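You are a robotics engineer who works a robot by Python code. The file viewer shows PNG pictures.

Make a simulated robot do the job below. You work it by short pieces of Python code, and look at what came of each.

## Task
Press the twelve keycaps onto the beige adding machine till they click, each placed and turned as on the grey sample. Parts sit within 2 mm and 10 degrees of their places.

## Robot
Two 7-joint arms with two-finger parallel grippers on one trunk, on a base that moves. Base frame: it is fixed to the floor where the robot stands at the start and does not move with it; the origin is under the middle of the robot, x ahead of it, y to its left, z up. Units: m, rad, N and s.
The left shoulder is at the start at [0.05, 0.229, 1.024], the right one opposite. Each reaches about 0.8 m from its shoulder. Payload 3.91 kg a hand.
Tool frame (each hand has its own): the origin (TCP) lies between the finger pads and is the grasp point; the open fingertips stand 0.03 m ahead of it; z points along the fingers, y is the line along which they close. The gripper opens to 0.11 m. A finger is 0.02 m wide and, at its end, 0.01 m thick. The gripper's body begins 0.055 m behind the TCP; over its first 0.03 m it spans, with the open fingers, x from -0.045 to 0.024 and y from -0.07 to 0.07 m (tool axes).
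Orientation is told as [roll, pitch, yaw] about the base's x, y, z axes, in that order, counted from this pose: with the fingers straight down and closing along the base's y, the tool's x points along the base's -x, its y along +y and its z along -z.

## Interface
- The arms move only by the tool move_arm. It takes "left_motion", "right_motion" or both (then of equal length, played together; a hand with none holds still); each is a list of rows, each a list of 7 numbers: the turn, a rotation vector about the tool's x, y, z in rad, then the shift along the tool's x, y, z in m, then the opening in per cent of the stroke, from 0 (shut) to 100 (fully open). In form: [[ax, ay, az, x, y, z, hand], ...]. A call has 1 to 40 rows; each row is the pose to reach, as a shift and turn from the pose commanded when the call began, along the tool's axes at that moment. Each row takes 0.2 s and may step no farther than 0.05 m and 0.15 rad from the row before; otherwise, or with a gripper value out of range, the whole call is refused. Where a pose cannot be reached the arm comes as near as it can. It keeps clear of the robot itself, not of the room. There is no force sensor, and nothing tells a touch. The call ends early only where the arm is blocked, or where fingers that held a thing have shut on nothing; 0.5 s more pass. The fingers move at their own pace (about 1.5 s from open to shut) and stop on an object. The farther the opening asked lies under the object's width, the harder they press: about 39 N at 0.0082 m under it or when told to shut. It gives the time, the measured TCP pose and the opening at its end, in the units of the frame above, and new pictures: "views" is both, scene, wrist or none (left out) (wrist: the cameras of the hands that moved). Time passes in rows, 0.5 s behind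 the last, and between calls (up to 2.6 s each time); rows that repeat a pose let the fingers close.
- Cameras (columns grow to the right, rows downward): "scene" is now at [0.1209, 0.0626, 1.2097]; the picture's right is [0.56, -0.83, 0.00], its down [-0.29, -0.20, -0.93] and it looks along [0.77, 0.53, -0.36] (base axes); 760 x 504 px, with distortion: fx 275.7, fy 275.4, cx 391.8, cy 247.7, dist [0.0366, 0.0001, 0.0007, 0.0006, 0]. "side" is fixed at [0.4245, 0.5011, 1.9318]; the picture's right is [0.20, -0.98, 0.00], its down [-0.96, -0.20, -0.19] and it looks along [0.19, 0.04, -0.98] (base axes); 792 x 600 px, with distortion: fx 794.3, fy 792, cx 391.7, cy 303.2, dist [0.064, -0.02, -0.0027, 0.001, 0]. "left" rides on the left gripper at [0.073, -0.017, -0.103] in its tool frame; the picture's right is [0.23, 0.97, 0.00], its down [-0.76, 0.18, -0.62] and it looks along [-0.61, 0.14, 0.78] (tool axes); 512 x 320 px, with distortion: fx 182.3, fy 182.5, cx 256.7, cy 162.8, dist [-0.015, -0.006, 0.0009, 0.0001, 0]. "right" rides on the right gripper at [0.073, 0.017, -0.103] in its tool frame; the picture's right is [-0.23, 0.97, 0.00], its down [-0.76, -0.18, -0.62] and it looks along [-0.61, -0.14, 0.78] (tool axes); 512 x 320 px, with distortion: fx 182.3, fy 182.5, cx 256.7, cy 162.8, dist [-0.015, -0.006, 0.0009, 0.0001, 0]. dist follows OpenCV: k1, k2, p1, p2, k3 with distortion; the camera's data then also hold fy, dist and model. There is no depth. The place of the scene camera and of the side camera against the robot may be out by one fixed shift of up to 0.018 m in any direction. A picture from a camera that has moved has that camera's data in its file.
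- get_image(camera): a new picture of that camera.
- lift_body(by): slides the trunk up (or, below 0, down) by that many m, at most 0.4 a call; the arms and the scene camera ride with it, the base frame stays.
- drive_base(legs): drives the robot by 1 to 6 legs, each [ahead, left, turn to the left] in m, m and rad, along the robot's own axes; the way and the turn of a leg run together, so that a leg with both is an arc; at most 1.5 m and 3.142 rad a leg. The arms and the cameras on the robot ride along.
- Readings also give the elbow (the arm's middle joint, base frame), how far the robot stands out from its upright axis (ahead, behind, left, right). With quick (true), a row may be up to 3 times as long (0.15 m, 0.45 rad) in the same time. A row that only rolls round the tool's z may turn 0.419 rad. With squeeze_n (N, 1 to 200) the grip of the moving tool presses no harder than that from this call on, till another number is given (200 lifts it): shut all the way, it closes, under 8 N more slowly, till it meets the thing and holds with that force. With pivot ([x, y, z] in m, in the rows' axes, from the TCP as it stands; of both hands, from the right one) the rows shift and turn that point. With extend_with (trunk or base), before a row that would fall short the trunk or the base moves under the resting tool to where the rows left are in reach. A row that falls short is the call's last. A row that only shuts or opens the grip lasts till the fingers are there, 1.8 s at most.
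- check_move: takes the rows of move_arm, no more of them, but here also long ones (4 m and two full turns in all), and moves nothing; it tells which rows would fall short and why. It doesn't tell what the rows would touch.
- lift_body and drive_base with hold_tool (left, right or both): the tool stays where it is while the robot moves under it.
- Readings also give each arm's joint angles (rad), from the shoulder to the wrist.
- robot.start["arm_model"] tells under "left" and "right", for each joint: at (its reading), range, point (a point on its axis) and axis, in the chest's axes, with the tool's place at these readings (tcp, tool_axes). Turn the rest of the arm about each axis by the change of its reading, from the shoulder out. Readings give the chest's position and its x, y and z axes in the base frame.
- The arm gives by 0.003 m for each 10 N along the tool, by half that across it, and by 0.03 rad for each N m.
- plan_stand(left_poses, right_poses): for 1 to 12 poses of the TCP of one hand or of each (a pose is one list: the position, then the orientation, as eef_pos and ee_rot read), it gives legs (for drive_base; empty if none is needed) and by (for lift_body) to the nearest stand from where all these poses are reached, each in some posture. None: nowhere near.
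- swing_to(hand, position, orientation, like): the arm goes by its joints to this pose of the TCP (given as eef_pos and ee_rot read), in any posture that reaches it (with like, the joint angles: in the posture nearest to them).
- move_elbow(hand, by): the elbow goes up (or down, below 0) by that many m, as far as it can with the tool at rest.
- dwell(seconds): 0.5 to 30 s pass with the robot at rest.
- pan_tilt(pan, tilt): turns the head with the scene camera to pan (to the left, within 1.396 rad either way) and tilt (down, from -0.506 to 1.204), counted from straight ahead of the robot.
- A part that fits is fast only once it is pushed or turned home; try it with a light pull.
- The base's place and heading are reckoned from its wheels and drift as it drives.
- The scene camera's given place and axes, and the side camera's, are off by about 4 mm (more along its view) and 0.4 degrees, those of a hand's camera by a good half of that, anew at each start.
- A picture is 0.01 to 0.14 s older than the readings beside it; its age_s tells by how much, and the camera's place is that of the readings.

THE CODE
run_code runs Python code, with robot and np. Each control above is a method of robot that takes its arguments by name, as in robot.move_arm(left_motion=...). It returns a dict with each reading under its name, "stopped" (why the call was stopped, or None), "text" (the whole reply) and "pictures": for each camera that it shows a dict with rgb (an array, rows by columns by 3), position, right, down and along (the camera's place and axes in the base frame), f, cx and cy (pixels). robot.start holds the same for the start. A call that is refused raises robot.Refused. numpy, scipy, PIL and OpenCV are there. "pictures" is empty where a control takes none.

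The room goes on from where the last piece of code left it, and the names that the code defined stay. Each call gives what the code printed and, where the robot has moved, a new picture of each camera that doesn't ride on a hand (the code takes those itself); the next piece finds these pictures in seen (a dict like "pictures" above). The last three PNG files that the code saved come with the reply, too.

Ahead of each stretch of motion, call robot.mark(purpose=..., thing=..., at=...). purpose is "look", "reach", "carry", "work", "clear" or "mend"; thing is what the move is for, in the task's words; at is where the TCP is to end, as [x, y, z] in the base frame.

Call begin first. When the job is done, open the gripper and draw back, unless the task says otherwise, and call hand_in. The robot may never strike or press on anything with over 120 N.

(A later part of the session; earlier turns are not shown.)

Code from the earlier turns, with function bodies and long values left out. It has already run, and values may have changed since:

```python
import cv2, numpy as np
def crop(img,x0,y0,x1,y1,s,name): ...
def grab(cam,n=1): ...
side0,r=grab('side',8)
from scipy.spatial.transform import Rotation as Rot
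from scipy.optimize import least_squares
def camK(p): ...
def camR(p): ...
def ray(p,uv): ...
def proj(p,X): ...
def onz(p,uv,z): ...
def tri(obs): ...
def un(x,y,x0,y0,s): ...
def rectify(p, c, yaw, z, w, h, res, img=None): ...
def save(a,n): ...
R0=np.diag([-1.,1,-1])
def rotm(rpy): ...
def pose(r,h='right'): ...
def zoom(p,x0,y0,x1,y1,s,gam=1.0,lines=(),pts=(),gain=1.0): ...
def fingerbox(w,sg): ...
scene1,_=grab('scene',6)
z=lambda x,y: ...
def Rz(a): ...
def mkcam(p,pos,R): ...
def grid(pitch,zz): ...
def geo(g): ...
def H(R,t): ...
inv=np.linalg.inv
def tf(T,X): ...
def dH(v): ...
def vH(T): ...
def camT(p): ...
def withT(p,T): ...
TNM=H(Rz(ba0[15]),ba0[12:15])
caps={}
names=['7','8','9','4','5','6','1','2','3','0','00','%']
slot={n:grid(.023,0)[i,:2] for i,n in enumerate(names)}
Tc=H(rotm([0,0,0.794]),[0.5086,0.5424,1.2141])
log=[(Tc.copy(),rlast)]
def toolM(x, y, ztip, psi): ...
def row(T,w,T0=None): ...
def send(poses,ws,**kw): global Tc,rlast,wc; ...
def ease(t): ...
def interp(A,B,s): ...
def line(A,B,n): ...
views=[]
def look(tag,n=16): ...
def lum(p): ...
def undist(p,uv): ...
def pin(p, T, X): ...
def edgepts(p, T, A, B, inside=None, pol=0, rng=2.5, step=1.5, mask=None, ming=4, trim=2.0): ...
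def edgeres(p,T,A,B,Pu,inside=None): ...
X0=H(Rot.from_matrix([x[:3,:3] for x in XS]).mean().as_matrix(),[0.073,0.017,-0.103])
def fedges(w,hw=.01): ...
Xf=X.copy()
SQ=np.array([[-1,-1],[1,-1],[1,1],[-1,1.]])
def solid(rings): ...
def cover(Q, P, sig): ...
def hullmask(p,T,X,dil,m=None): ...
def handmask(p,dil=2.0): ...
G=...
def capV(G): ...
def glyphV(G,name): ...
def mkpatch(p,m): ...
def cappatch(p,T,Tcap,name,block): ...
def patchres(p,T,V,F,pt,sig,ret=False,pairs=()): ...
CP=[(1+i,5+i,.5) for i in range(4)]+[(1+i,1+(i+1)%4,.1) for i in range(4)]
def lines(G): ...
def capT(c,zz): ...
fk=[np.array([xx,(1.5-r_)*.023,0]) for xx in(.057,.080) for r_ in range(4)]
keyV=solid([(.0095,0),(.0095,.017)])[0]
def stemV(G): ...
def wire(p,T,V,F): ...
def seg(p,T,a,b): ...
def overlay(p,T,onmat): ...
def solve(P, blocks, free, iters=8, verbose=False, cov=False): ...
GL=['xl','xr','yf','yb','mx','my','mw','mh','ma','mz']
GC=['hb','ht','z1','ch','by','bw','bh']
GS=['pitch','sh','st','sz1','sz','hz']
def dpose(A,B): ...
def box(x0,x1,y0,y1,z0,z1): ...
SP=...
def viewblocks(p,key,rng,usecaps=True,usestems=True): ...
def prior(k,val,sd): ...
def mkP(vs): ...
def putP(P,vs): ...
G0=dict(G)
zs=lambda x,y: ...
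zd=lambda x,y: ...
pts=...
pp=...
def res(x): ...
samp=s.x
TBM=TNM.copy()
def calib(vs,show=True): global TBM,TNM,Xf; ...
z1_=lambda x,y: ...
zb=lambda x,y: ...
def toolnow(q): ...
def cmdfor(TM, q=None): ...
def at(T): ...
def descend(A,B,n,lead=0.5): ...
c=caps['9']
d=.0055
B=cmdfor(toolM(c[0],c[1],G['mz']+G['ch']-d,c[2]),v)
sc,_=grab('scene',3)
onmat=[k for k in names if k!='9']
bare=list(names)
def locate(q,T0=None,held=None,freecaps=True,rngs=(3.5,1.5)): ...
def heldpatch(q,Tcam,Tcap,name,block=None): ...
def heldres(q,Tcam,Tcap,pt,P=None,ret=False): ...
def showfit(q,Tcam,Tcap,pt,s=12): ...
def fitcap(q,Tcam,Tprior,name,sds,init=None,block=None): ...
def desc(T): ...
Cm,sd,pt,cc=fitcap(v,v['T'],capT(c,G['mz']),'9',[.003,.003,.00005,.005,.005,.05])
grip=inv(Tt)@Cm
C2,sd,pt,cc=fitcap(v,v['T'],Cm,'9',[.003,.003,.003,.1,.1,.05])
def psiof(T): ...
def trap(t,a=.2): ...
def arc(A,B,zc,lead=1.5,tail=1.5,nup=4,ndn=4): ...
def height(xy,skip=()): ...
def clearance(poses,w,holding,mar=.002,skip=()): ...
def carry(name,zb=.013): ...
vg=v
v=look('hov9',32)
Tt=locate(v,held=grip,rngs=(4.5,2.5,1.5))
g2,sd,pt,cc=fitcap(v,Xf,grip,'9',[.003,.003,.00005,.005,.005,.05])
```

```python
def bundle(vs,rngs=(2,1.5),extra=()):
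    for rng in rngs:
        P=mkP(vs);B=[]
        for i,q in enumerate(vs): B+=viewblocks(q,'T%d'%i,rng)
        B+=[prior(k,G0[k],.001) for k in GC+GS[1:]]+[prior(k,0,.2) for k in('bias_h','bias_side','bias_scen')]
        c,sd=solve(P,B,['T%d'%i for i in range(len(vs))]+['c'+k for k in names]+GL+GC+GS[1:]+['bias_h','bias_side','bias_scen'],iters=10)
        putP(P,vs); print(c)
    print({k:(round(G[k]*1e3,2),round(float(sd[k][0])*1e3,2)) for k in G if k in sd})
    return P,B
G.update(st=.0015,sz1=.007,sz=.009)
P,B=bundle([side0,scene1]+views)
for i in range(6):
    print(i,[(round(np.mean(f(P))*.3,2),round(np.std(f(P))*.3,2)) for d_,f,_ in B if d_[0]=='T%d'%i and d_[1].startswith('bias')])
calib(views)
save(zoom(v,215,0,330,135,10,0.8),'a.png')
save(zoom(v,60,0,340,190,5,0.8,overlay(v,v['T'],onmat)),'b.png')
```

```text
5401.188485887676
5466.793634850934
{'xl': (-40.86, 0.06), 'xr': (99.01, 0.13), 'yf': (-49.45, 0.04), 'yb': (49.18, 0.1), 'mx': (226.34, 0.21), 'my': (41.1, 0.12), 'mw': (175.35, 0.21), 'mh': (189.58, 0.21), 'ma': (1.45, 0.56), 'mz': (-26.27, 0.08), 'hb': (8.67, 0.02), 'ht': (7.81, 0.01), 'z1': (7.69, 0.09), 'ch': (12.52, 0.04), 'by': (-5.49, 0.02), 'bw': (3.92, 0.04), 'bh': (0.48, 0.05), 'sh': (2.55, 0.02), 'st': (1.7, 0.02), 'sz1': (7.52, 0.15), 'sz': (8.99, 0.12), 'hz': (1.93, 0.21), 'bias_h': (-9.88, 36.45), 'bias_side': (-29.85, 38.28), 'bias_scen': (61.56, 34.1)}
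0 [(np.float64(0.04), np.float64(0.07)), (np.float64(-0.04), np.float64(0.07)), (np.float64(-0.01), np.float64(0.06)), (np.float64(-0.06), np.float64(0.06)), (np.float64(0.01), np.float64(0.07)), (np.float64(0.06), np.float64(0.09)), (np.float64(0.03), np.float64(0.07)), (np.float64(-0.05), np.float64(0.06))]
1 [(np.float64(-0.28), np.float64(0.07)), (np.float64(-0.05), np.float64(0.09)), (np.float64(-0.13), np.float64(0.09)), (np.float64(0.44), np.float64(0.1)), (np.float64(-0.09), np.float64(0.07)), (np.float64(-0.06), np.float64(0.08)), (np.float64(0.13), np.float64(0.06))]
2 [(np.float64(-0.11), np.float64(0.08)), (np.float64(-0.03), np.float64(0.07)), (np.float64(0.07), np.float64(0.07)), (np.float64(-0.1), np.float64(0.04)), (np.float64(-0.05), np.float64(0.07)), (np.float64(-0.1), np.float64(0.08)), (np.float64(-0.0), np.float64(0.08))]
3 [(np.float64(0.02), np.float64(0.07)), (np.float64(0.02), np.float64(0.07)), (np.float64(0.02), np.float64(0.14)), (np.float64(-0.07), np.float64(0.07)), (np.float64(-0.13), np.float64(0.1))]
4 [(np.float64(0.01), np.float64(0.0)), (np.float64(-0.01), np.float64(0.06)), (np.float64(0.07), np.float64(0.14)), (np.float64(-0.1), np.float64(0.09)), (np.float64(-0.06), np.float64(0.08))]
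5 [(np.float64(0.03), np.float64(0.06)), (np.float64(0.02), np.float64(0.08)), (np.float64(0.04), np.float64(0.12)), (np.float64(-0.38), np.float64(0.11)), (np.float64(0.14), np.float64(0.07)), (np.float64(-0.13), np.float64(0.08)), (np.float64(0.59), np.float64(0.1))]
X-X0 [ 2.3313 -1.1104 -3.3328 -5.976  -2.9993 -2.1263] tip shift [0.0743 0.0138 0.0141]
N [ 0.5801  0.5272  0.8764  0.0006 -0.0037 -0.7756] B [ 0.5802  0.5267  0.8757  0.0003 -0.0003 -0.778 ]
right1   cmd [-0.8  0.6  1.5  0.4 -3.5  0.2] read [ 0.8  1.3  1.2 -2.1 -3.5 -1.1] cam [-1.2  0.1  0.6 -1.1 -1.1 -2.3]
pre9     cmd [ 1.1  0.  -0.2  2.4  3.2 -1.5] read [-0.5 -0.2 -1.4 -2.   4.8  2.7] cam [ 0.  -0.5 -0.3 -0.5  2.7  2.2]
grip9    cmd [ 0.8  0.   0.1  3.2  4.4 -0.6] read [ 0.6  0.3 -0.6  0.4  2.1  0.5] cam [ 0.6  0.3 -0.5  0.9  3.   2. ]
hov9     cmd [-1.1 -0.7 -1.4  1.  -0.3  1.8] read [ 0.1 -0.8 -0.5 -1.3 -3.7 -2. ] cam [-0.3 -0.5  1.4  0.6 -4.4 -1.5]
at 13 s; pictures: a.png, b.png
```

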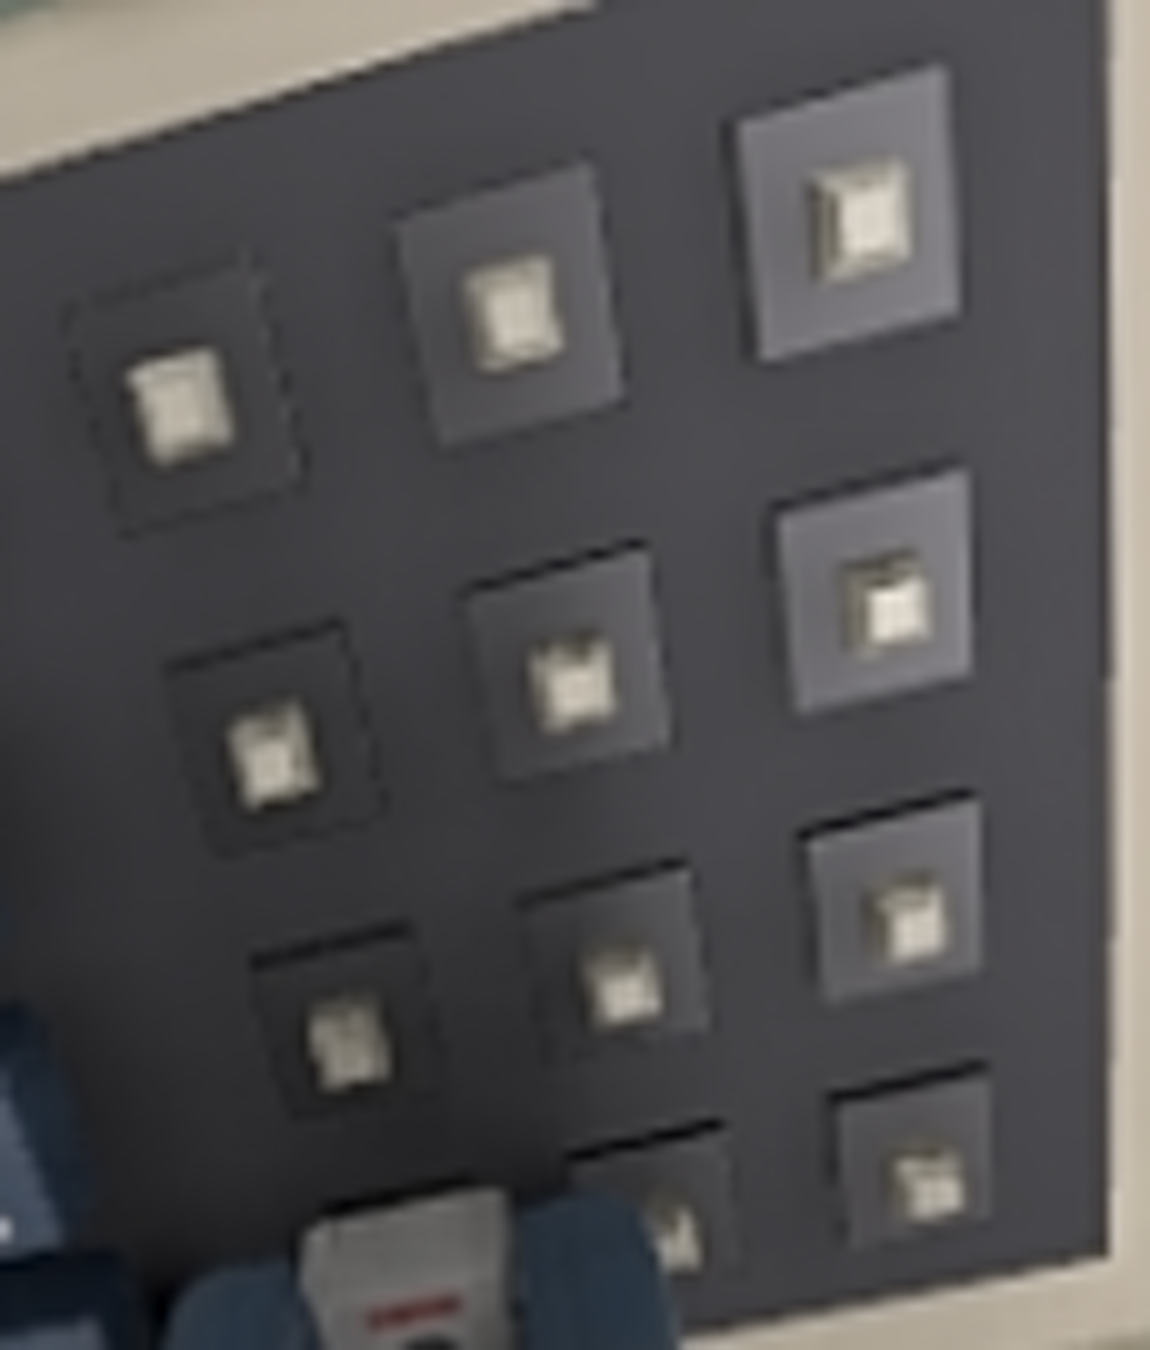

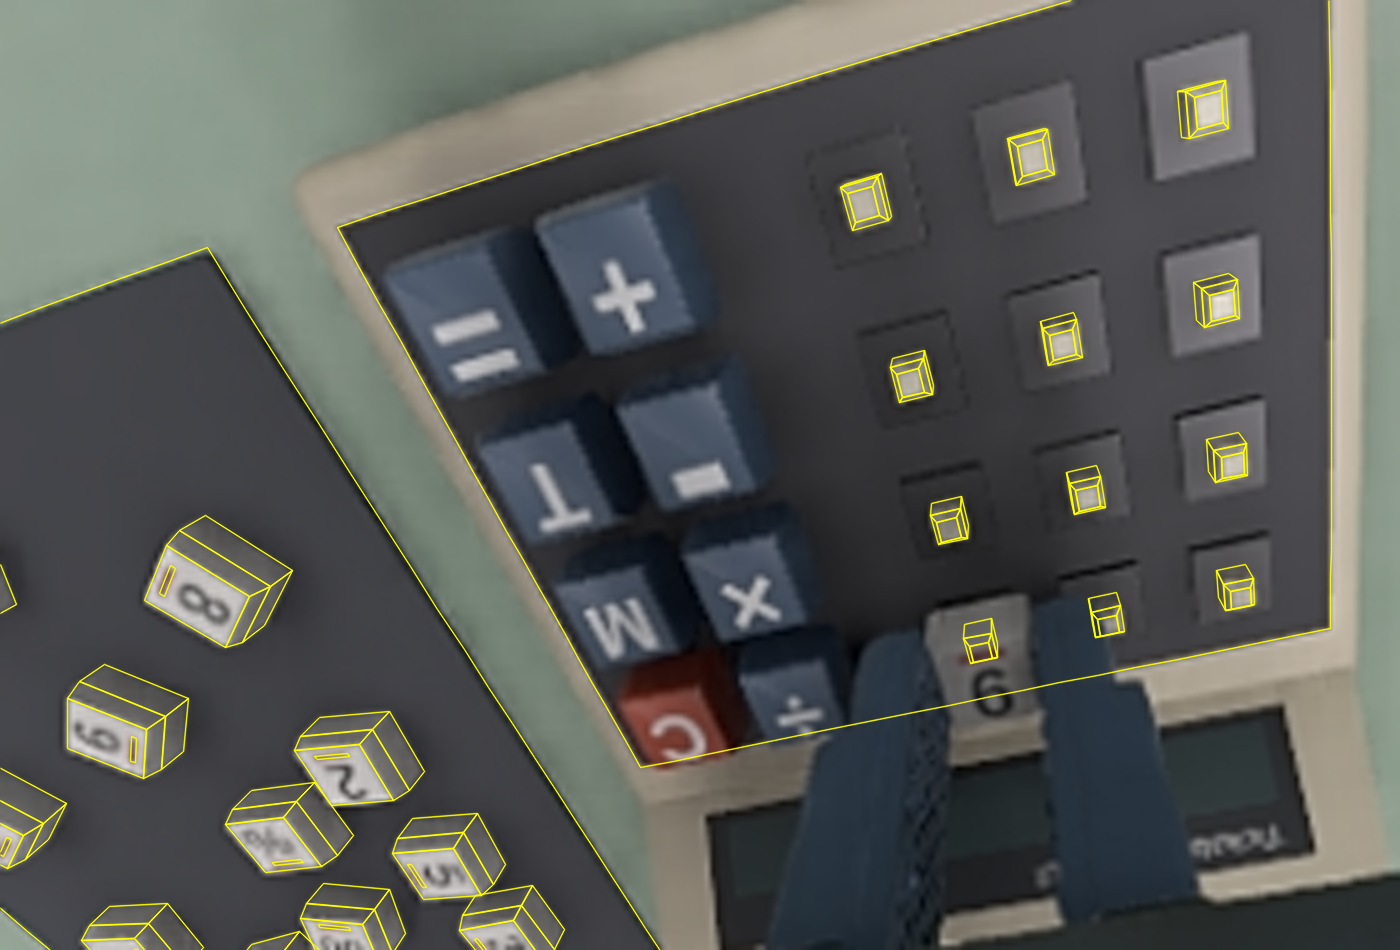

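```python
G.update(tp=.0005,tm=.001,K=np.zeros(5))
def lineat(P,j,cp):
    a,b,i=lines(P)[j]; n=(a+b)/2-i
    if (cp-a)[:2]@n[:2]>0:
        d=np.array([0,0,P['tp'] if j<4 else P['tm']]); return a-d,b-d,i-d
    return a,b,i
def fixK(Pu,K):
    r2=(Pu**2).sum(1,keepdims=True)/182.3**2
    return (Pu-K[:2]*182.3)*(1+K[2]+K[3]*r2)*[1,1+K[4]]
def viewblocks(p,key,rng,usecaps=True,usestems=True):
    T=p['T'];B=[];hand='w' in p; bk='bias_h' if hand else 'bias_'+p['tag'][:4]; kk=['K'] if hand else []
    fx=(lambda Pu,P:fixK(Pu,P['K'])) if hand else (lambda Pu,P:Pu)
    base=handmask(p) if hand else np.zeros(p['rgb'].shape[:2],bool)
    if 'extra' in p: base=base|p['extra']
    V,F=capV(G)
    if p.get('held') is not None: base=base|hullmask(p,Xf,tf(p['held'],V),3)
    cm={k:hullmask(p,T,tf(capT(caps[k],G['mz']),V),1.5) for k in p['onmat']}
    sm={k:hullmask(p,T,solid([(.009,.002),(.009,.016)])[0]+np.r_[slot[k],0],1.) for k in names if k not in p['bare']}
    allm=base.copy()
    for m in list(cm.values())+list(sm.values()): allm|=m
    for g in fk: hullmask(p,T,keyV+g,1.0,allm)
    em=allm.copy()
    for k in p['bare']: hullmask(p,T,solid([(.004,0),(.003,.01)])[0]+np.r_[slot[k],0],0.5,em)
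    em=cv2.dilate(em.astype(np.uint8),np.ones((3,3)))>0
    mm=em.copy(); pm=em.copy()
    for y0 in np.arange(-.055,.15,.02): hullmask(p,T,box(.095,.106,y0,y0+.02,-.026,0 if y0<.04 else .028),2,mm)
    p['pts']=[]; cp=T[:3,3].copy()
    for j in range(8):
        a,b,i=lineat(G,j,cp)
        pts=edgepts(p,T,a,b,i,1,rng,2.,mask=pm if j<4 else mm,ming=8,trim=3)
        if len(pts)<4: continue
        Pu=undist(p,pts);p['pts'].append(pts)
        def f(P,j=j,Pu=Pu):
            a,b,i=lineat(P,j,cp); return (edgeres(p,P[key],a,b,fx(Pu,P),i)-P[bk])/.25
        B.append(([key,bk]+kk+(GL[:4]+['tp'] if j<4 else GL[4:]+['tm']),f,True))
    if usecaps:
        for k in p['onmat']:
            blk=base.copy()
            for k2,m in cm.items():
                if k2!=k: blk|=m
            if T[0,3]<0.1:
                blk|=(mm&~em)
                for g in fk: hullmask(p,T,keyV+g,1.0,blk)
            pt=cappatch(p,T,capT(caps[k],G['mz']),k,blk)
            if pt is None: continue
            def f(P,k=k,pt=pt):
                V,F=capV(P); return .7*patchres(p,P[key],tf(capT(P['c'+k],P['mz']),V),F,dict(pt,P=fx(pt['P'],P)),p['sig'],pairs=CP)
            B.append(([key,'c'+k,'mz']+kk+GC,f,True))
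    if usestems:
        for k in p['bare']:
            m=hullmask(p,T,stemV(G)[0]+np.r_[slot[k],0],2.)
            if m.sum()==0 or (m&allm).sum()>.15*m.sum() or m[:3].any() or m[:,:3].any() or m[:,-3:].any(): continue
            pt=mkpatch(p,m&~allm)
            if pt is None: continue
            def f(P,k=k,pt=pt):
                V,F=stemV(P); return patchres(p,P[key],V+np.r_[slot[k]/.023*P['pitch'],0],F,dict(pt,P=fx(pt['P'],P)),p['sig'],pairs=SP)
            B.append(([key]+GS+kk,f,True))
    return B
def bundle(vs,rngs=(1.5,),extra=(),keep=True):
    for rng in rngs:
        P=mkP(vs);B=[]
        for i,q in enumerate(vs): B+=viewblocks(q,'T%d'%i,rng)
        B+=[prior(k,G0[k],.001) for k in GC+GS[1:]]+[prior(k,0,.2) for k in('bias_h','bias_side','bias_scen')]
        c,sd=solve(P,B,['T%d'%i for i in range(len(vs))]+['c'+k for k in names]+GL+GC+GS[1:]+['bias_h','bias_side','bias_scen','tp','tm']+list(extra),iters=12)
        if keep: putP(P,vs)
        print(c)
    print(' '.join('%s=%s'%(k,np.round(P[k]*1e3,2)) for k in G if k in sd), sd.get('K'))
    for i in range(min(len(vs),8)): print(i,[round(float(np.mean(f(P)))*.25,2) for d_,f,_ in B if d_[0]=='T%d'%i and d_[1].startswith('bias')])
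    return P,B
def capnow(P):
    q=dict(vg); Cm,_,_,_=fitcap(q,P['T4'],capT(caps['9'],P['mz']),'9',[.003,.003,.00005,.005,.005,.05])
    return desc(P['T5']@inv(P['T4'])@Cm)
print(capnow(P))
P,B=bundle([side0,scene1]+views); print(capnow(P))
calib(views)
P2,B=bundle([side0,scene1]+views,extra=['K'],keep=False); print(capnow(P2))
```

```text
(array([21.4 , 32.86, 11.16]), array([ 0.2, -0.4, -0.3]))
3522.2819116633864
xl=-40.9 xr=99.09 yf=-49.49 yb=49.33 mx=227.1 my=41.46 mw=175.11 mh=189.79 ma=0.71 mz=-25.72 hb=8.78 ht=7.83 z1=7.37 ch=12.06 by=-5.51 bw=3.94 bh=0.5 sh=2.55 st=1.7 sz1=7.46 sz=8.92 hz=1.91 bias_h=-142.41 bias_side=-33.27 bias_scen=-152.52 tp=0.42 tm=2.65 None
0 [0.01, -0.01, -0.02, -0.06, 0.03, 0.01, 0.01, 0.01]
1 [-0.07, -0.01, 0.03, -0.02, -0.04, 0.0, 0.08]
2 [-0.03, 0.01, 0.11, -0.04, 0.0, -0.04, 0.01]
3 [0.06, 0.02, -0.0, -0.01, -0.01]
4 [0.01, -0.01, 0.0, 0.01, -0.02]
5 [0.02, 0.01, 0.02, -0.0, 0.02, -0.06, -0.01]
(array([21.4 , 33.21, 10.79]), array([ 0.3, -0.7, -0. ]))
X-X0 [ 2.5897 -0.5994 -3.1908 -2.6078 -4.6293 -1.5081] tip shift [ 0.1205  0.0189 -0.0211]
N [ 0.5801  0.5275  0.8765  0.0008 -0.0009 -0.7747] B [ 0.5804  0.5269  0.8756  0.0004  0.0003 -0.7771]
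right1   cmd [-1.1  0.4  0.9  0.4 -1.   1.3] read [ 0.1  1.   0.3 -1.5 -3.1 -0.1] cam [-1.9 -0.3 -0.3 -0.5 -0.7 -1.3]
pre9     cmd [ 1.2  0.1  0.1  1.7  3.6 -2.5] read [-0.3 -0.1 -0.8 -2.   3.1  1.7] cam [ 0.3 -0.4  0.2 -0.6  1.1  1.2]
grip9    cmd [ 1.  -0.   0.4  2.7  3.9 -2.2] read [ 0.9  0.2  0.   0.6 -0.4 -1.1] cam [0.9 0.2 0.1 1.  0.5 0.4]
hov9     cmd [-1.2 -0.5 -1.4  0.8  3.7  3.3] read [ 0.1 -0.5 -0.7 -0.9 -1.8 -0.5] cam [-0.3 -0.2  1.2  1.  -2.4  0.1]
3498.6738627356167
xl=-40.91 xr=99.04 yf=-49.49 yb=49.42 mx=226.78 my=41.49 mw=174.92 mh=189.82 ma=0.5 mz=-25.59 hb=8.78 ht=7.83 z1=7.35 ch=12.0 by=-5.51 bw=3.93 bh=0.5 sh=2.55 st=1.72 sz1=7.48 sz=8.99 hz=1.98 bias_h=-139.56 bias_side=-38.96 bias_scen=-149.64 tp=0.26 tm=2.55 K=[-0.79 -6.67  1.46  0.78 -2.65] [0.0009 0.0052 0.0043 0.0005 0.002 ]
0 [-0.0, -0.0, -0.03, -0.03, 0.01, -0.01, 0.01, 0.02]
1 [-0.06, 0.01, 0.01, 0.01, -0.05, -0.03, 0.08]
2 [-0.04, 0.02, 0.1, -0.04, 0.01, -0.03, -0.01]
3 [0.04, 0.01, -0.01, -0.0, -0.02]
4 [-0.0, -0.01, -0.01, 0.01, -0.02]
5 [0.05, 0.01, 0.01, 0.02, 0.03, -0.03, -0.01]
(array([21.53, 31.98, 10.9 ]), array([-0.8, -0.5, -0.8]))
at 13 s; pictures: none, as the robot has not moved
```

```python
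def res(x):
    return np.concatenate([proj(withT(p,p['T']),tf(capT(x,x[3]),np.r_[a,0]))[0]-uv for p,a,uv in pts]+[proj(withT(p,p['T']),tf(capT(x,x[4]),np.r_[a,0]))[0]-uv for p,a,uv in pp])
s=least_squares(res,samp,x_scale=1e-3); print('sample',s.x,s.fun.std())
Cm,sd,pt,cc=fitcap(vg,vg['T'],capT(caps['9'],G['mz']),'9',[.003,.003,.00005,.005,.005,.05]); grip=inv(toolnow(vg))@Cm; print('grip',desc(grip))
def capcmd(q,name,zb):
    # command that puts the held cap's base centre over its stem at height zb, from view q
    C=toolnow(q)@grip; a=np.arctan2(C[1,0],C[0,0]); Tn=inv(TNM)@q['Tc']; pn=(Tn@grip)[:3,3]
    d=np.r_[slot[name],zb]-C[:3,3]
    return TNM@H(np.eye(3),pn+d)@H(Rz(-a),[0,0,0])@H(np.eye(3),-pn)@Tn
def check(tag,name,n=16,T0=None,img='a.png'):
    q=look(tag,n); Tt=locate(q,T0=T0,held=grip,freecaps=False)
    C=Tt@grip
    # cap's own height, with its place fixed on the stem
    C2,sd,pt,cc=fitcap(q,q['T'],capT([*slot[name],0],C[2,3]),name,[.00005,.00005,.005,.005,.005,.05],init=C)
    g2,sd,pt,cc=fitcap(q,Xf,grip,name,[.003,.003,.00005,.005,.005,.05])
    print('  rigid grip ->',desc(C),' on-stem z %.2f'%(C2[2,3]*1e3),' slip',np.round(dpose(g2,grip)*1e3,2)[[0,1,5]])
    if img: save(showfit(q,Xf,g2,pt,9),img)
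    return q,C
vh=v; print(desc(toolnow(vh)@grip))
ps=[capcmd(vh,'9',zb) for zb in(.0108,.0100,.008,.006,.004,.0025)]
robot.mark(purpose="work",thing="keycap 9",at=at(ps[-1]))
r=send(ps,[0]*len(ps))
T0=H(np.eye(3),np.r_[slot['9'],.0035]-(toolnow(vh)@grip)[:3,3])@vh['T']
v,C=check('in9','9',T0=T0)
```

```text
sample [-0.3612  0.0595 -1.6262  0.015  -0.0003] 0.8179207505073305
grip (array([-0.12, -0.17, 37.29]), array([ -89.7,   -0.1, -179.4]))
(array([21.4 , 33.21, 10.79]), array([ 0.3, -0.7, -0. ]))
rows 6 t 14.5 stopped None err [-0.5 -0.3  0.7 -3.5  1.1 -1.2] w 0.0176 q [2.049, 0.319, -1.988, 1.482, -1.087, 1.386, -2.115]
in9 tip [23.32 34.82 11.24] tip-cmd [-0.79 -0.01  0.03] rot [-1.6 -3.5 -0.1] sd [0.04 0.05 0.04 0.29 0.17 0.1 ] npts [18, 62, 60, 49, 58, 10, 66]
  rigid grip -> (array([23.53, 34.92,  3.95]), array([-0.2, -0.8, -0.4]))  on-stem z 4.63  slip [0.14 0.14 7.7 ]
at 15 s; pictures: scene, side, a.png
```

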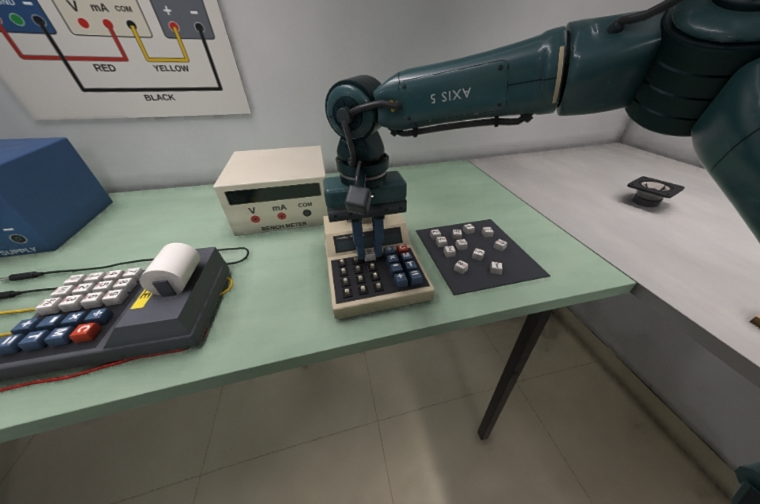

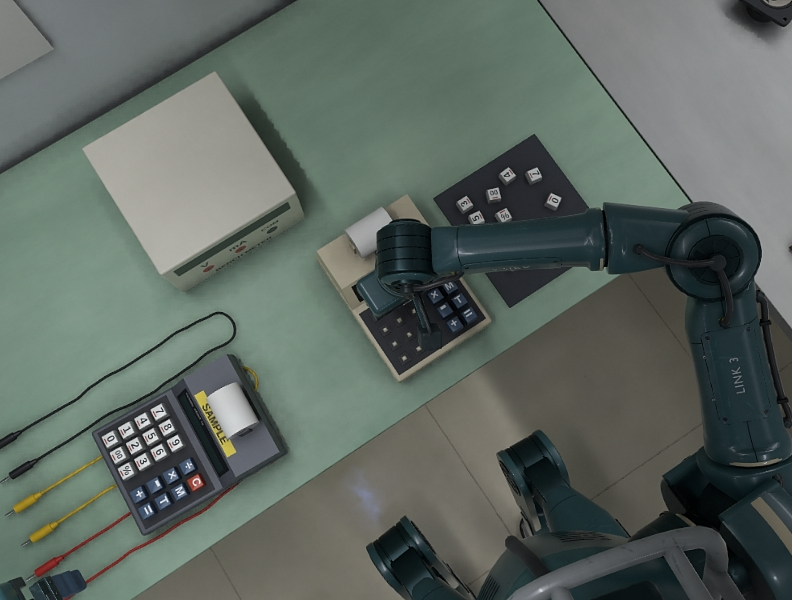

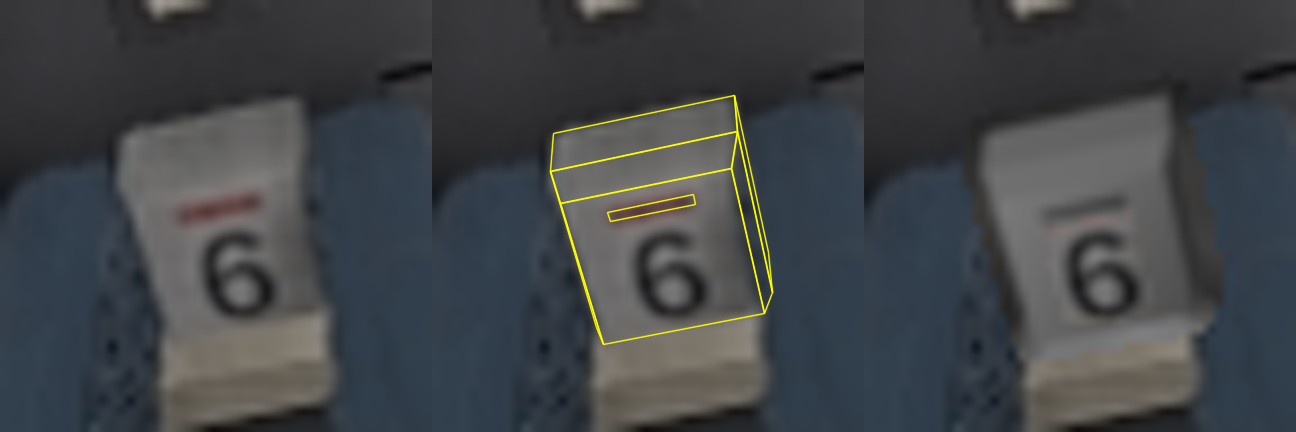

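```python
ps=[capcmd(vh,'9',zb) for zb in(.0,-.0025)]
robot.mark(purpose="work",thing="keycap 9",at=at(ps[-1]))
r=send(ps,[0]*len(ps))
v,C=check('press9','9',T0=v['T'].copy())
```

```text
rows 2 t 15.1 stopped None err [-1.1 -0.3  4.2 -2.  -0.3 -1.2] w 0.0176 q [2.047, 0.319, -1.99, 1.485, -1.091, 1.381, -2.112]
press9 tip [22.97 34.53  9.46] tip-cmd [-1.15 -0.31  3.26] rot [-0.4 -3.8  0.3] sd [0.03 0.04 0.04 0.28 0.17 0.09] npts [18, 64, 60, 48, 58, 10, 66]
  rigid grip -> (array([23.18, 34.63,  2.18]), array([-0.2, -0.7, -0.5]))  on-stem z 2.10  slip [0.14 0.15 8.41]
at 15 s; pictures: scene, side, a.png
```

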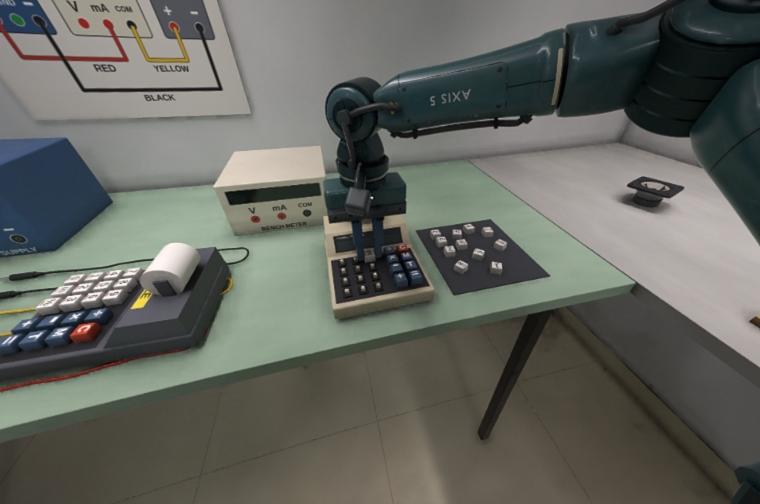

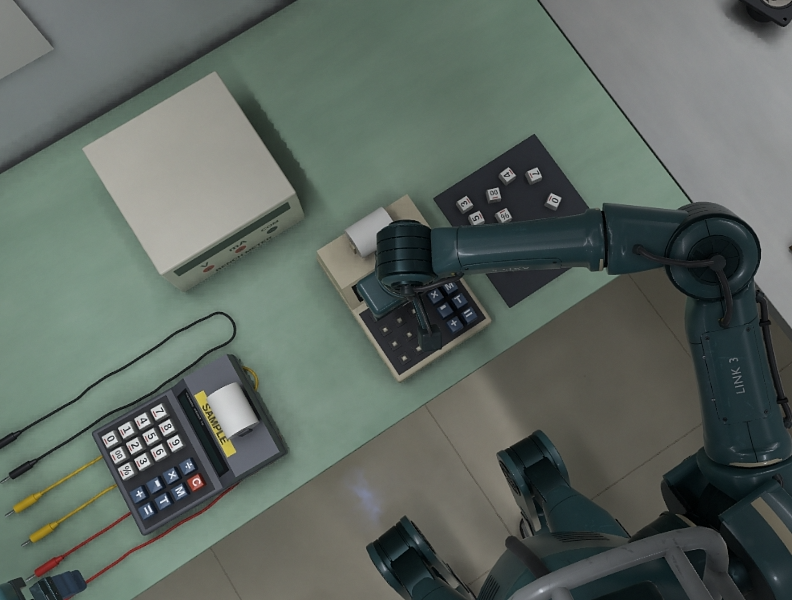

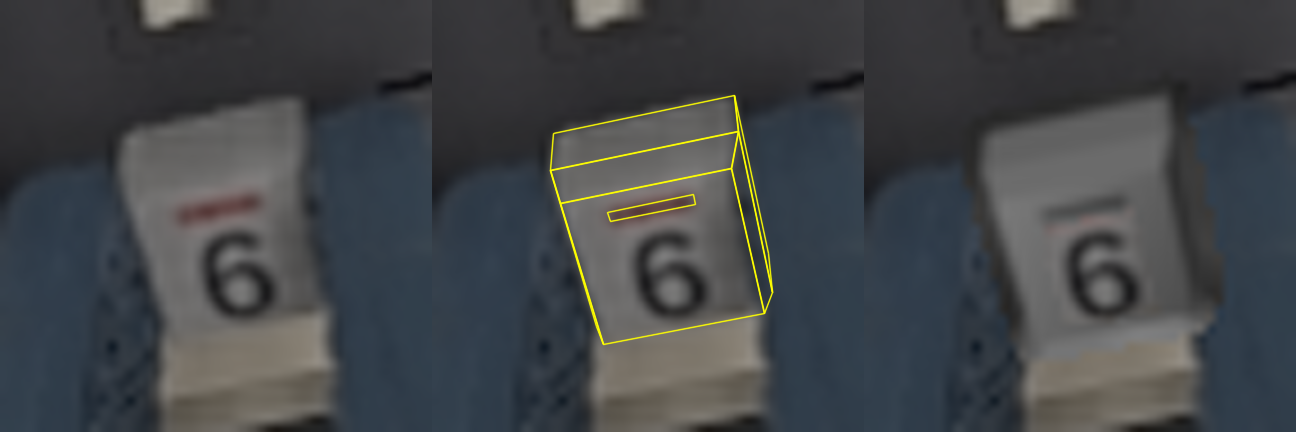

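```python
ps=[capcmd(vh,'9',zb) for zb in(.0015,.0042)]
robot.mark(purpose="work",thing="keycap 9",at=at(ps[-1]))
r=send(ps,[0]*len(ps))
v,C=check('pull9','9',T0=v['T'].copy())
```

```text
rows 2 t 16.0 stopped None err [-1.2  0.7  2.  -3.5  1.1 -1.2] w 0.0176 q [2.053, 0.319, -1.984, 1.48, -1.086, 1.393, -2.115]
pull9 tip [23.47 34.49 12.44] tip-cmd [-0.65 -0.35 -0.47] rot [ 1.2 13.2 -2.5] sd [0.06 0.09 0.06 0.59 0.28 0.15] npts [18, 64, 59, 49]
  rigid grip -> (array([23.55, 34.61,  5.15]), array([-0.3, -0.6,  0.5]))  on-stem z 5.28  slip [0.14 0.14 6.48]
at 16 s; pictures: scene, side, a.png
```

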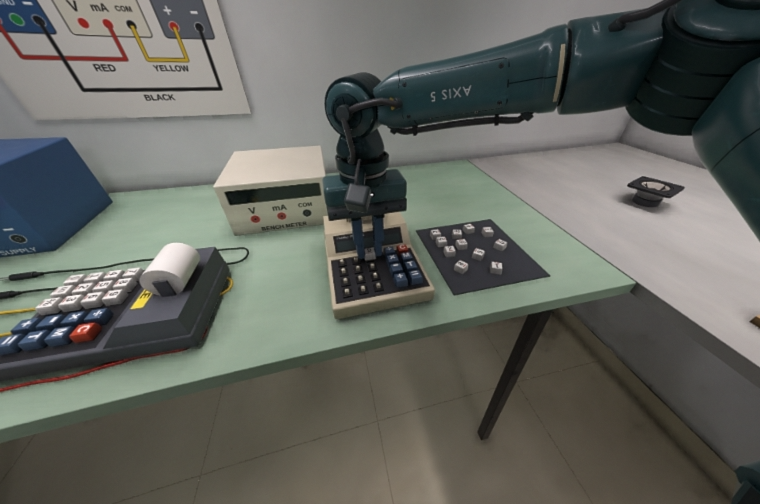

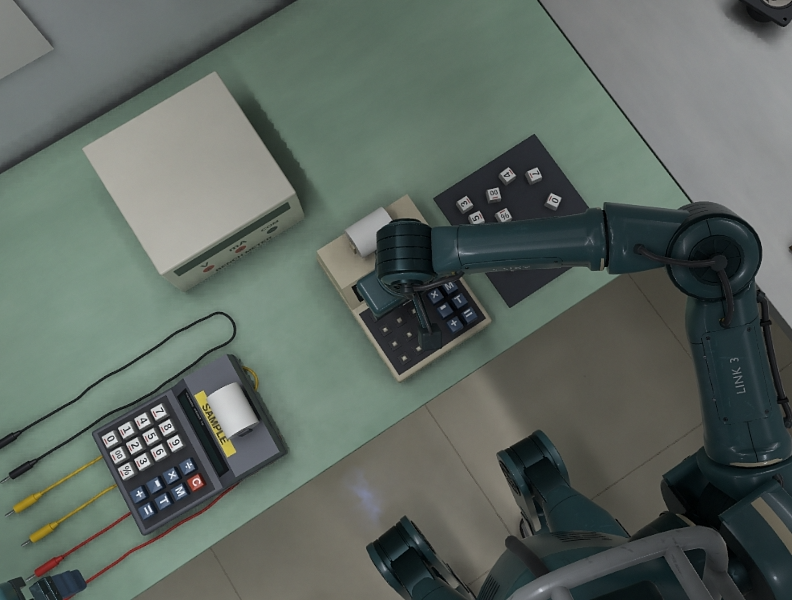

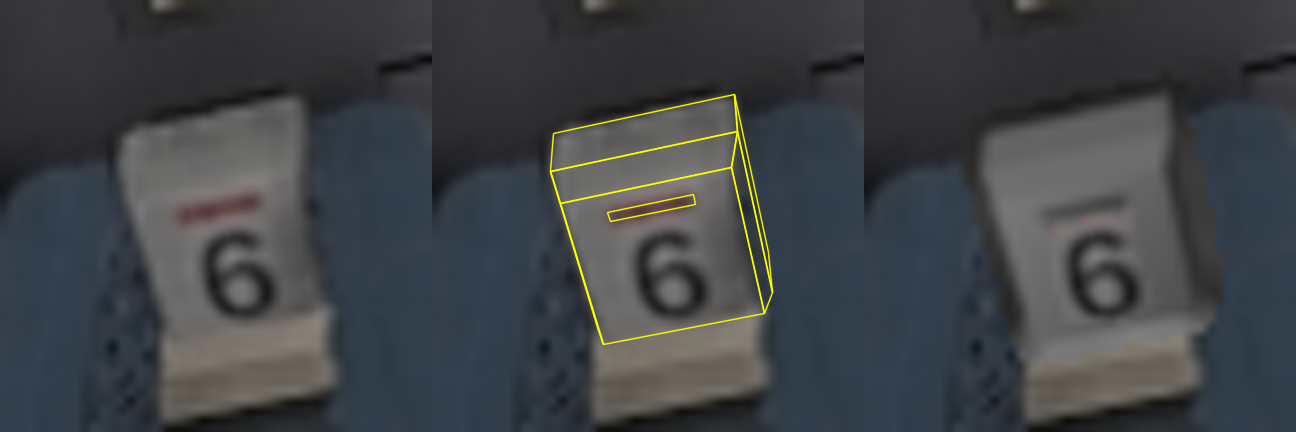

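```python
vin=[q for q in views if q['tag']=='in9'][0]; vp=[q for q in views if q['tag']=='press9'][0]
Tt=locate(v,T0=vin['T'].copy(),held=grip,freecaps=False,rngs=(3.5,2.5,1.5)); print(desc(Tt@grip))
for q in(vh,vin,vp,v):
    P=mkP([q]);B=viewblocks(q,'T0',1.5)
    print(q['tag'],[round(float(np.mean(f(P)))*.25,2) for d_,f,_ in B if d_[1].startswith('bias')])
    print('   cmd',tf(inv(TNM)@q['Tc'],[0,0,.03])*1e3,'vis',tf(toolnow(q),[0,0,.03])*1e3,'read',tf(inv(TBM)@H(*pose(q['rd'])[::-1]),[0,0,.03])*1e3,'cam',tf(inv(TBM)@camT(q)@inv(X0),[0,0,.03])*1e3, q['rd']['chest position'],q['age_s'])
save(zoom(v,60,0,340,190,5,0.8,overlay(v,v['T'],onmat)),'b.png')
v2,C=check('pull9b','9',T0=v['T'].copy())
```

```text
pull9 tip [23.26 34.54 13.63] tip-cmd [-0.85 -0.3   0.72] rot [-2.2 -4.4  0.2] sd [0.04 0.05 0.04 0.3  0.18 0.1 ] npts [18, 63, 60, 50, 59, 9, 65]
(array([23.48, 34.63,  6.34]), array([-0.2, -0.8, -0.5]))
hov9 [0.02, 0.01, 0.02, -0.0, 0.02, -0.04, -0.01]
   cmd [22.5217 33.5455 19.5007] vis [21.2514 33.0949 18.0802] read [21.0584 33.6384 18.8136] cam [21.4804 33.2737 16.8983] [0.2299, 0.2322, 1.0243] 0.014
in9 [0.01, -0.0, 0.05, -0.02, 0.02, -0.09, -0.02]
   cmd [24.1175 34.8362 11.2064] vis [23.323  34.8242 11.2381] read [23.2165 34.4198 12.9144] cam [22.3493 34.9715 11.9897] [0.2299, 0.2322, 1.0242] 0.032
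press9 [0.01, -0.02, 0.06, -0.03, 0.03, -0.05, -0.04]
   cmd [24.1175 34.8362  6.2064] vis [22.9711 34.5277  9.4644] read [22.7896 34.0587 11.4142] cam [22.2786 34.2832  9.0394] [0.2296, 0.232, 1.0243] 0.033
pull9 [0.03, -0.01, 0.06, -0.01, 0.02, -0.04, -0.02]
   cmd [24.1175 34.8362 12.9064] vis [23.2635 34.535  13.6269] read [22.0151 34.6425 15.914 ] cam [22.4425 35.601  14.159 ] [0.23, 0.2323, 1.0243] 0.017
pull9b tip [23.26 34.54 13.62] tip-cmd [-0.85 -0.3   0.72] rot [-2.2 -4.4  0.2] sd [0.04 0.05 0.04 0.3  0.18 0.1 ] npts [18, 63, 60, 50, 59, 9, 65]
  rigid grip -> (array([23.48, 34.63,  6.34]), array([-0.2, -0.8, -0.5]))  on-stem z 6.44  slip [0.14 0.15 5.94]
at 16 s; pictures: b.png, a.png
```

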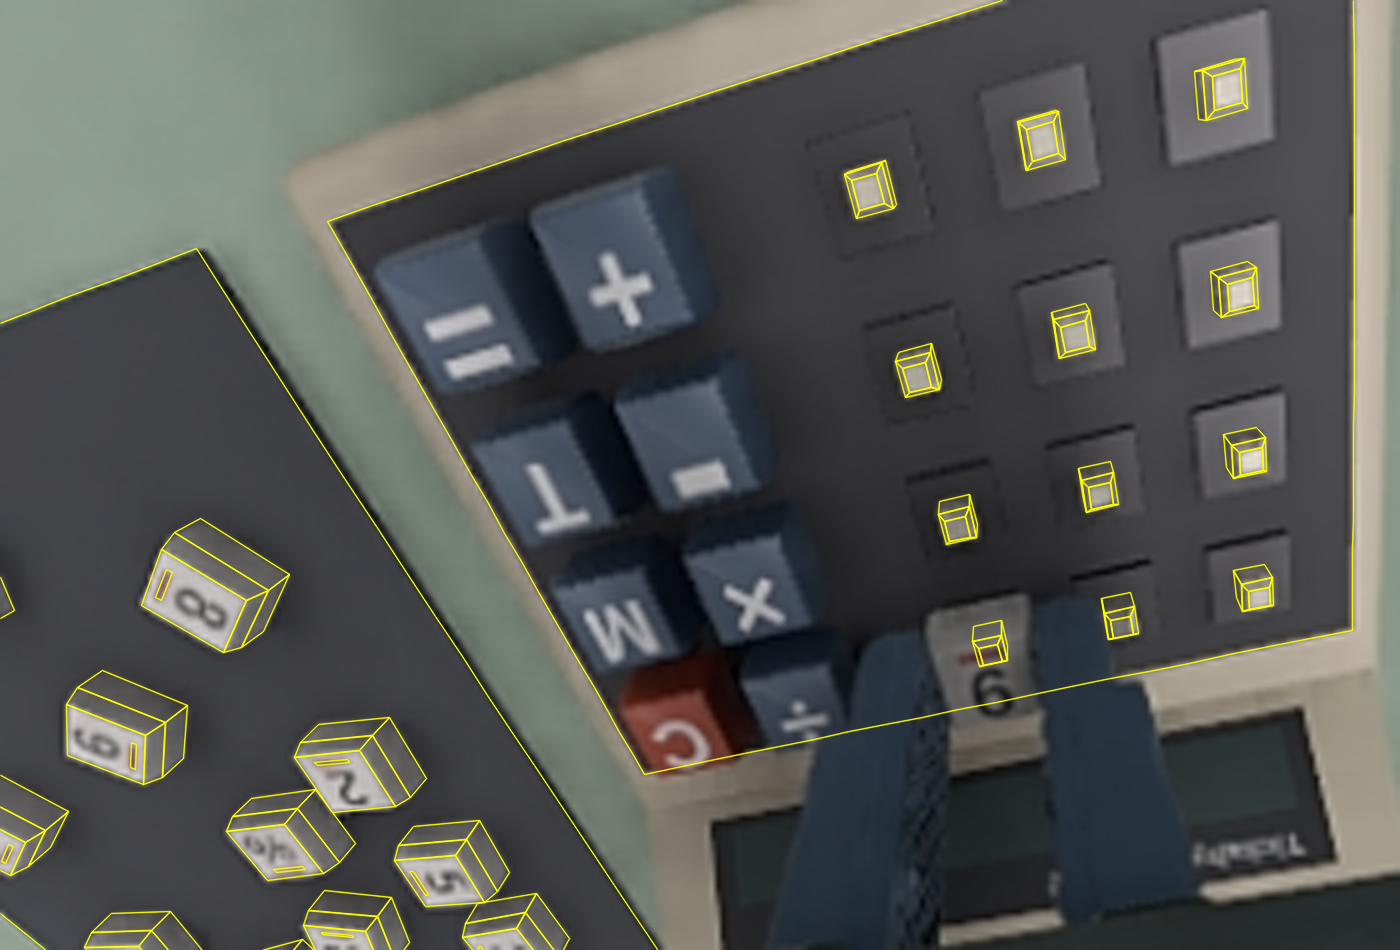

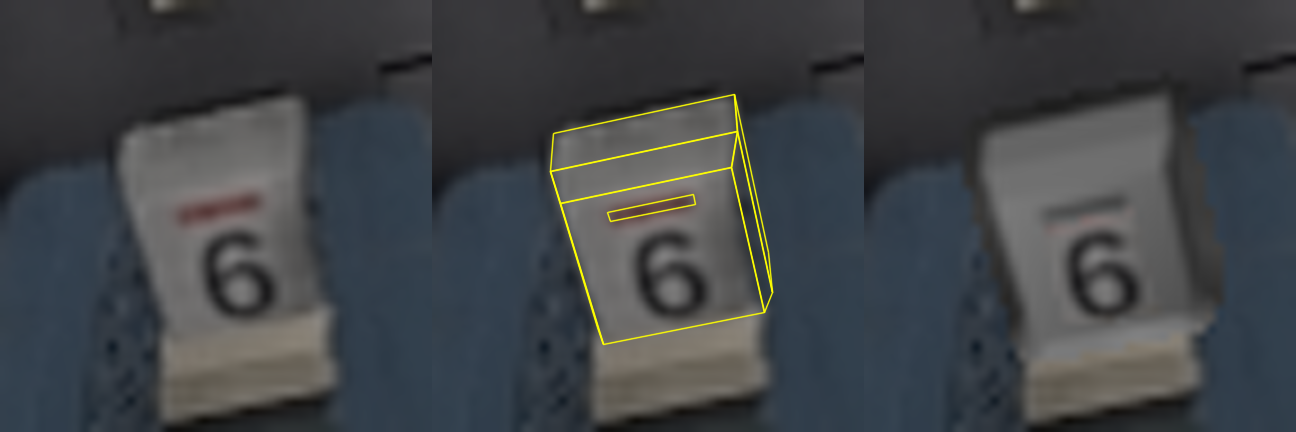

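```python
views.pop()
# function keys on the beige machine
P=dict(kx=.057,kz0=.002,kz1=.009,kz=.0145,kb=.0088,kt=.0078)
def keyS(P): return solid([(P['kb'],P['kz0']),(P['kb'],P['kz1']),(P['kt'],P['kz'])])
vpre=views[1]
ims=[]
for kz in(.014,.015):
    P['kz']=kz; V,F=keyS(P); row_=[]
    for q,bx,s_ in((v,(130,25,240,160),4),(vpre,(440,75,512,183),5),(scene1,(375,235,430,295),9)):
        L=[]
        for g in fk: L+=wire(q,q['T'],V+g,F[:1])
        row_.append(zoom(q,*bx,s_,.7,L))
    ims.append(np.hstack(row_))
save(np.vstack(ims),'a.png')
# sample: photometric fit of the white tops and plate edges in the two fixed views
P=dict(S=np.array([-.3612,.0595,-1.6262]),zt=.015,zp=0.)
for rng in(1.5,1.):
    B=[]
    for q in(side0,scene1):
        for k in names:
            Q=np.c_[SQ*G['ht']+slot[k],np.zeros(4)]
            for i in range(4):
                e=np.array([Q[i],Q[(i+1)%4],Q.mean(0)]); a,b,ins=tf(capT(P['S'],P['zt']),e)
                u=edgepts(q,q['T'],a,b,ins,-1,rng,1.5,ming=8,trim=2)
                if len(u):
                    def f(P,q=q,e=e,Pu=undist(q,u)):
                        a,b,ins=tf(capT(P['S'],P['zt']),e); return edgeres(q,q['T'],a,b,Pu,ins)/.3
                    B.append((['S','zt'],f,True))
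        for j in((0,1,2,3) if q is side0 else (0,1)):
            e=np.array(lines(G)[j]); a,b,ins=tf(capT(P['S'],P['zp']),e)
            u=edgepts(q,q['T'],a,b,ins,1,rng,1.5,ming=3,trim=4)
            def f(P,q=q,e=e,Pu=undist(q,u)):
                a,b,ins=tf(capT(P['S'],P['zp']),e); return edgeres(q,q['T'],a,b,Pu,ins)/.3
            B.append((['S','zp'],f,True))
    print(solve(P,B,['S','zt','zp']),P)
```

```text
(np.float64(280.6330369717693), {'S': array([0.    , 0.    , 0.0006]), 'zt': array([0.]), 'zp': array([0.0001])}) {'S': array([-0.3616,  0.0595, -1.627 ]), 'zt': 0.014535984706495225, 'zp': -6.63504355261012e-05}
(np.float64(258.4520764137764), {'S': array([0.    , 0.    , 0.0006]), 'zt': array([0.]), 'zp': array([0.0001])}) {'S': array([-0.3616,  0.0595, -1.627 ]), 'zt': 0.014551214677339627, 'zp': -4.914091334718739e-05}
at 16 s; pictures: a.png
```

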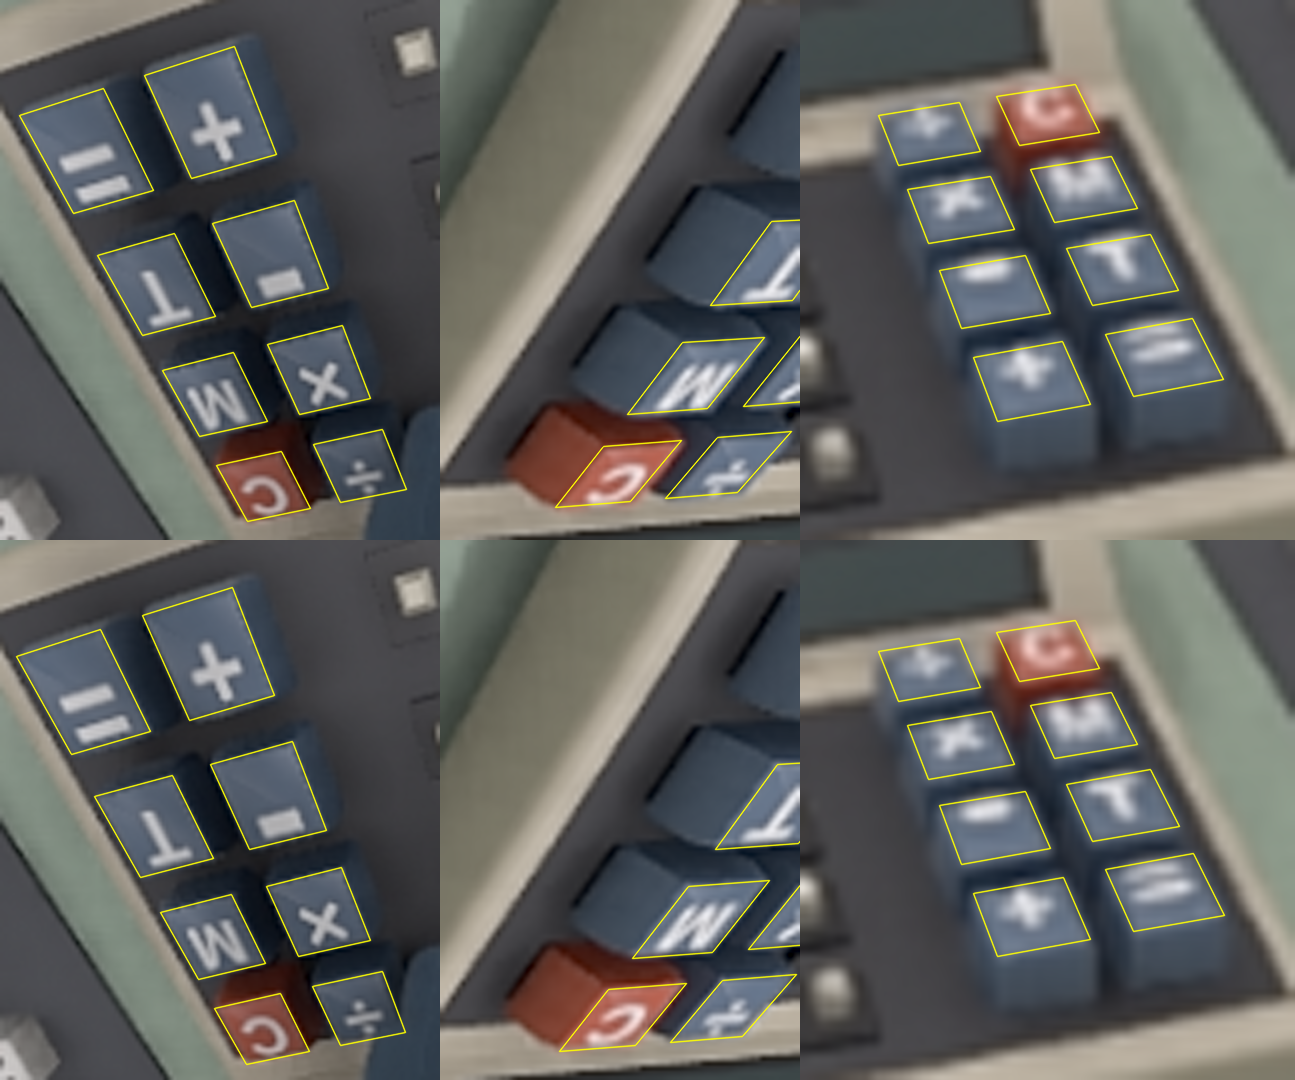

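```python
for T,r_ in log[-4:]:
    print('\n'.join(l for l in r_['text'].split('\n') if not l.startswith(('left','head','stands','robot x'))));print([k for k in r_ if k not in robot.start]);print()
c=robot.check_move(right_motion=[[0,0,0,0,0,0.9,0]]); print(c)
c=robot.check_move(right_motion=[[0,0,0,0,0,0.0,0]]); print(c)
```

```text
clock: 12.7
right_eef_pos: [0.6191, 0.536, 0.9244]
right_ee_rot: [0.004, 0.0, 0.795]
right_gripper_width: 0.0176
right_joint angles: [2.061, 0.321, -1.981, 1.485, -1.077, 1.389, -2.121]
right_elbow: [0.6737, 0.2434, 1.1595]
right joints allow a turn about the tool's z of: [5.411, -0.873]
trunk travel left (down, up): [-0.244, 0.259]
chest position: [0.2299, 0.2322, 1.0243]
chest axes: [[0.7006, 0.7136, 0.0001], [-0.7136, 0.7006, 0.0], [0.0, -0.0001, 1.0]]
["right joints allow a turn about the tool's z of"]

clock: 14.5
right_eef_pos: [0.6211, 0.5353, 0.9185]
right_ee_rot: [-0.004, 0.004, 0.787]
right_gripper_width: 0.0176
right_joint angles: [2.049, 0.319, -1.988, 1.482, -1.087, 1.386, -2.115]
right_elbow: [0.6745, 0.2442, 1.1563]
right joints allow a turn about the tool's z of: [5.411, -0.873]
trunk travel left (down, up): [-0.244, 0.259]
chest position: [0.2299, 0.2322, 1.0242]
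chest axes: [[0.7006, 0.7136, 0.0], [-0.7136, 0.7006, 0.0], [0.0, 0.0, 1.0]]
["right joints allow a turn about the tool's z of"]

clock: 15.1
right_eef_pos: [0.6205, 0.5353, 0.917]
right_ee_rot: [-0.004, 0.002, 0.787]
right_gripper_width: 0.0176
right_joint angles: [2.047, 0.319, -1.99, 1.485, -1.091, 1.381, -2.112]
right_elbow: [0.6753, 0.2441, 1.1518]
right joints allow a turn about the tool's z of: [5.411, -0.873]
trunk travel left (down, up): [-0.244, 0.259]
chest position: [0.2296, 0.232, 1.0243]
chest axes: [[0.7006, 0.7135, 0.0005], [-0.7135, 0.7006, 0.0], [-0.0004, -0.0003, 1.0]]
["right joints allow a turn about the tool's z of"]

clock: 16.0
right_eef_pos: [0.6204, 0.5363, 0.9215]
right_ee_rot: [-0.004, 0.004, 0.787]
right_gripper_width: 0.0176
right_joint angles: [2.053, 0.319, -1.984, 1.48, -1.086, 1.393, -2.115]
right_elbow: [0.6731, 0.244, 1.1548]
right joints allow a turn about the tool's z of: [5.411, -0.873]
trunk travel left (down, up): [-0.244, 0.259]
chest position: [0.23, 0.2323, 1.0243]
chest axes: [[0.7006, 0.7135, -0.0001], [-0.7135, 0.7006, 0.0], [0.0001, 0.0001, 1.0]]
["right joints allow a turn about the tool's z of"]

{'stopped': None, 'text': 'right hand would fall short: row 1 (row 1: the arm is stretched; short by 0.422 m and 0.0 rad; no clear posture reaches the last pose from here; with extend_with the robot looks for a place from which the rows are in reach)', 'right hand would fall short': 'row 1 (row 1: the arm is stretched; short by 0.422 m and 0.0 rad; no clear posture reaches the last pose from here; with extend_with the robot looks for a place from which the rows are in reach)', 'pictures': {}}
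{'stopped': None, 'text': 'every row is in reach', 'every row is in reach': '', 'pictures': {}}
at 16 s; pictures: scene, side
```

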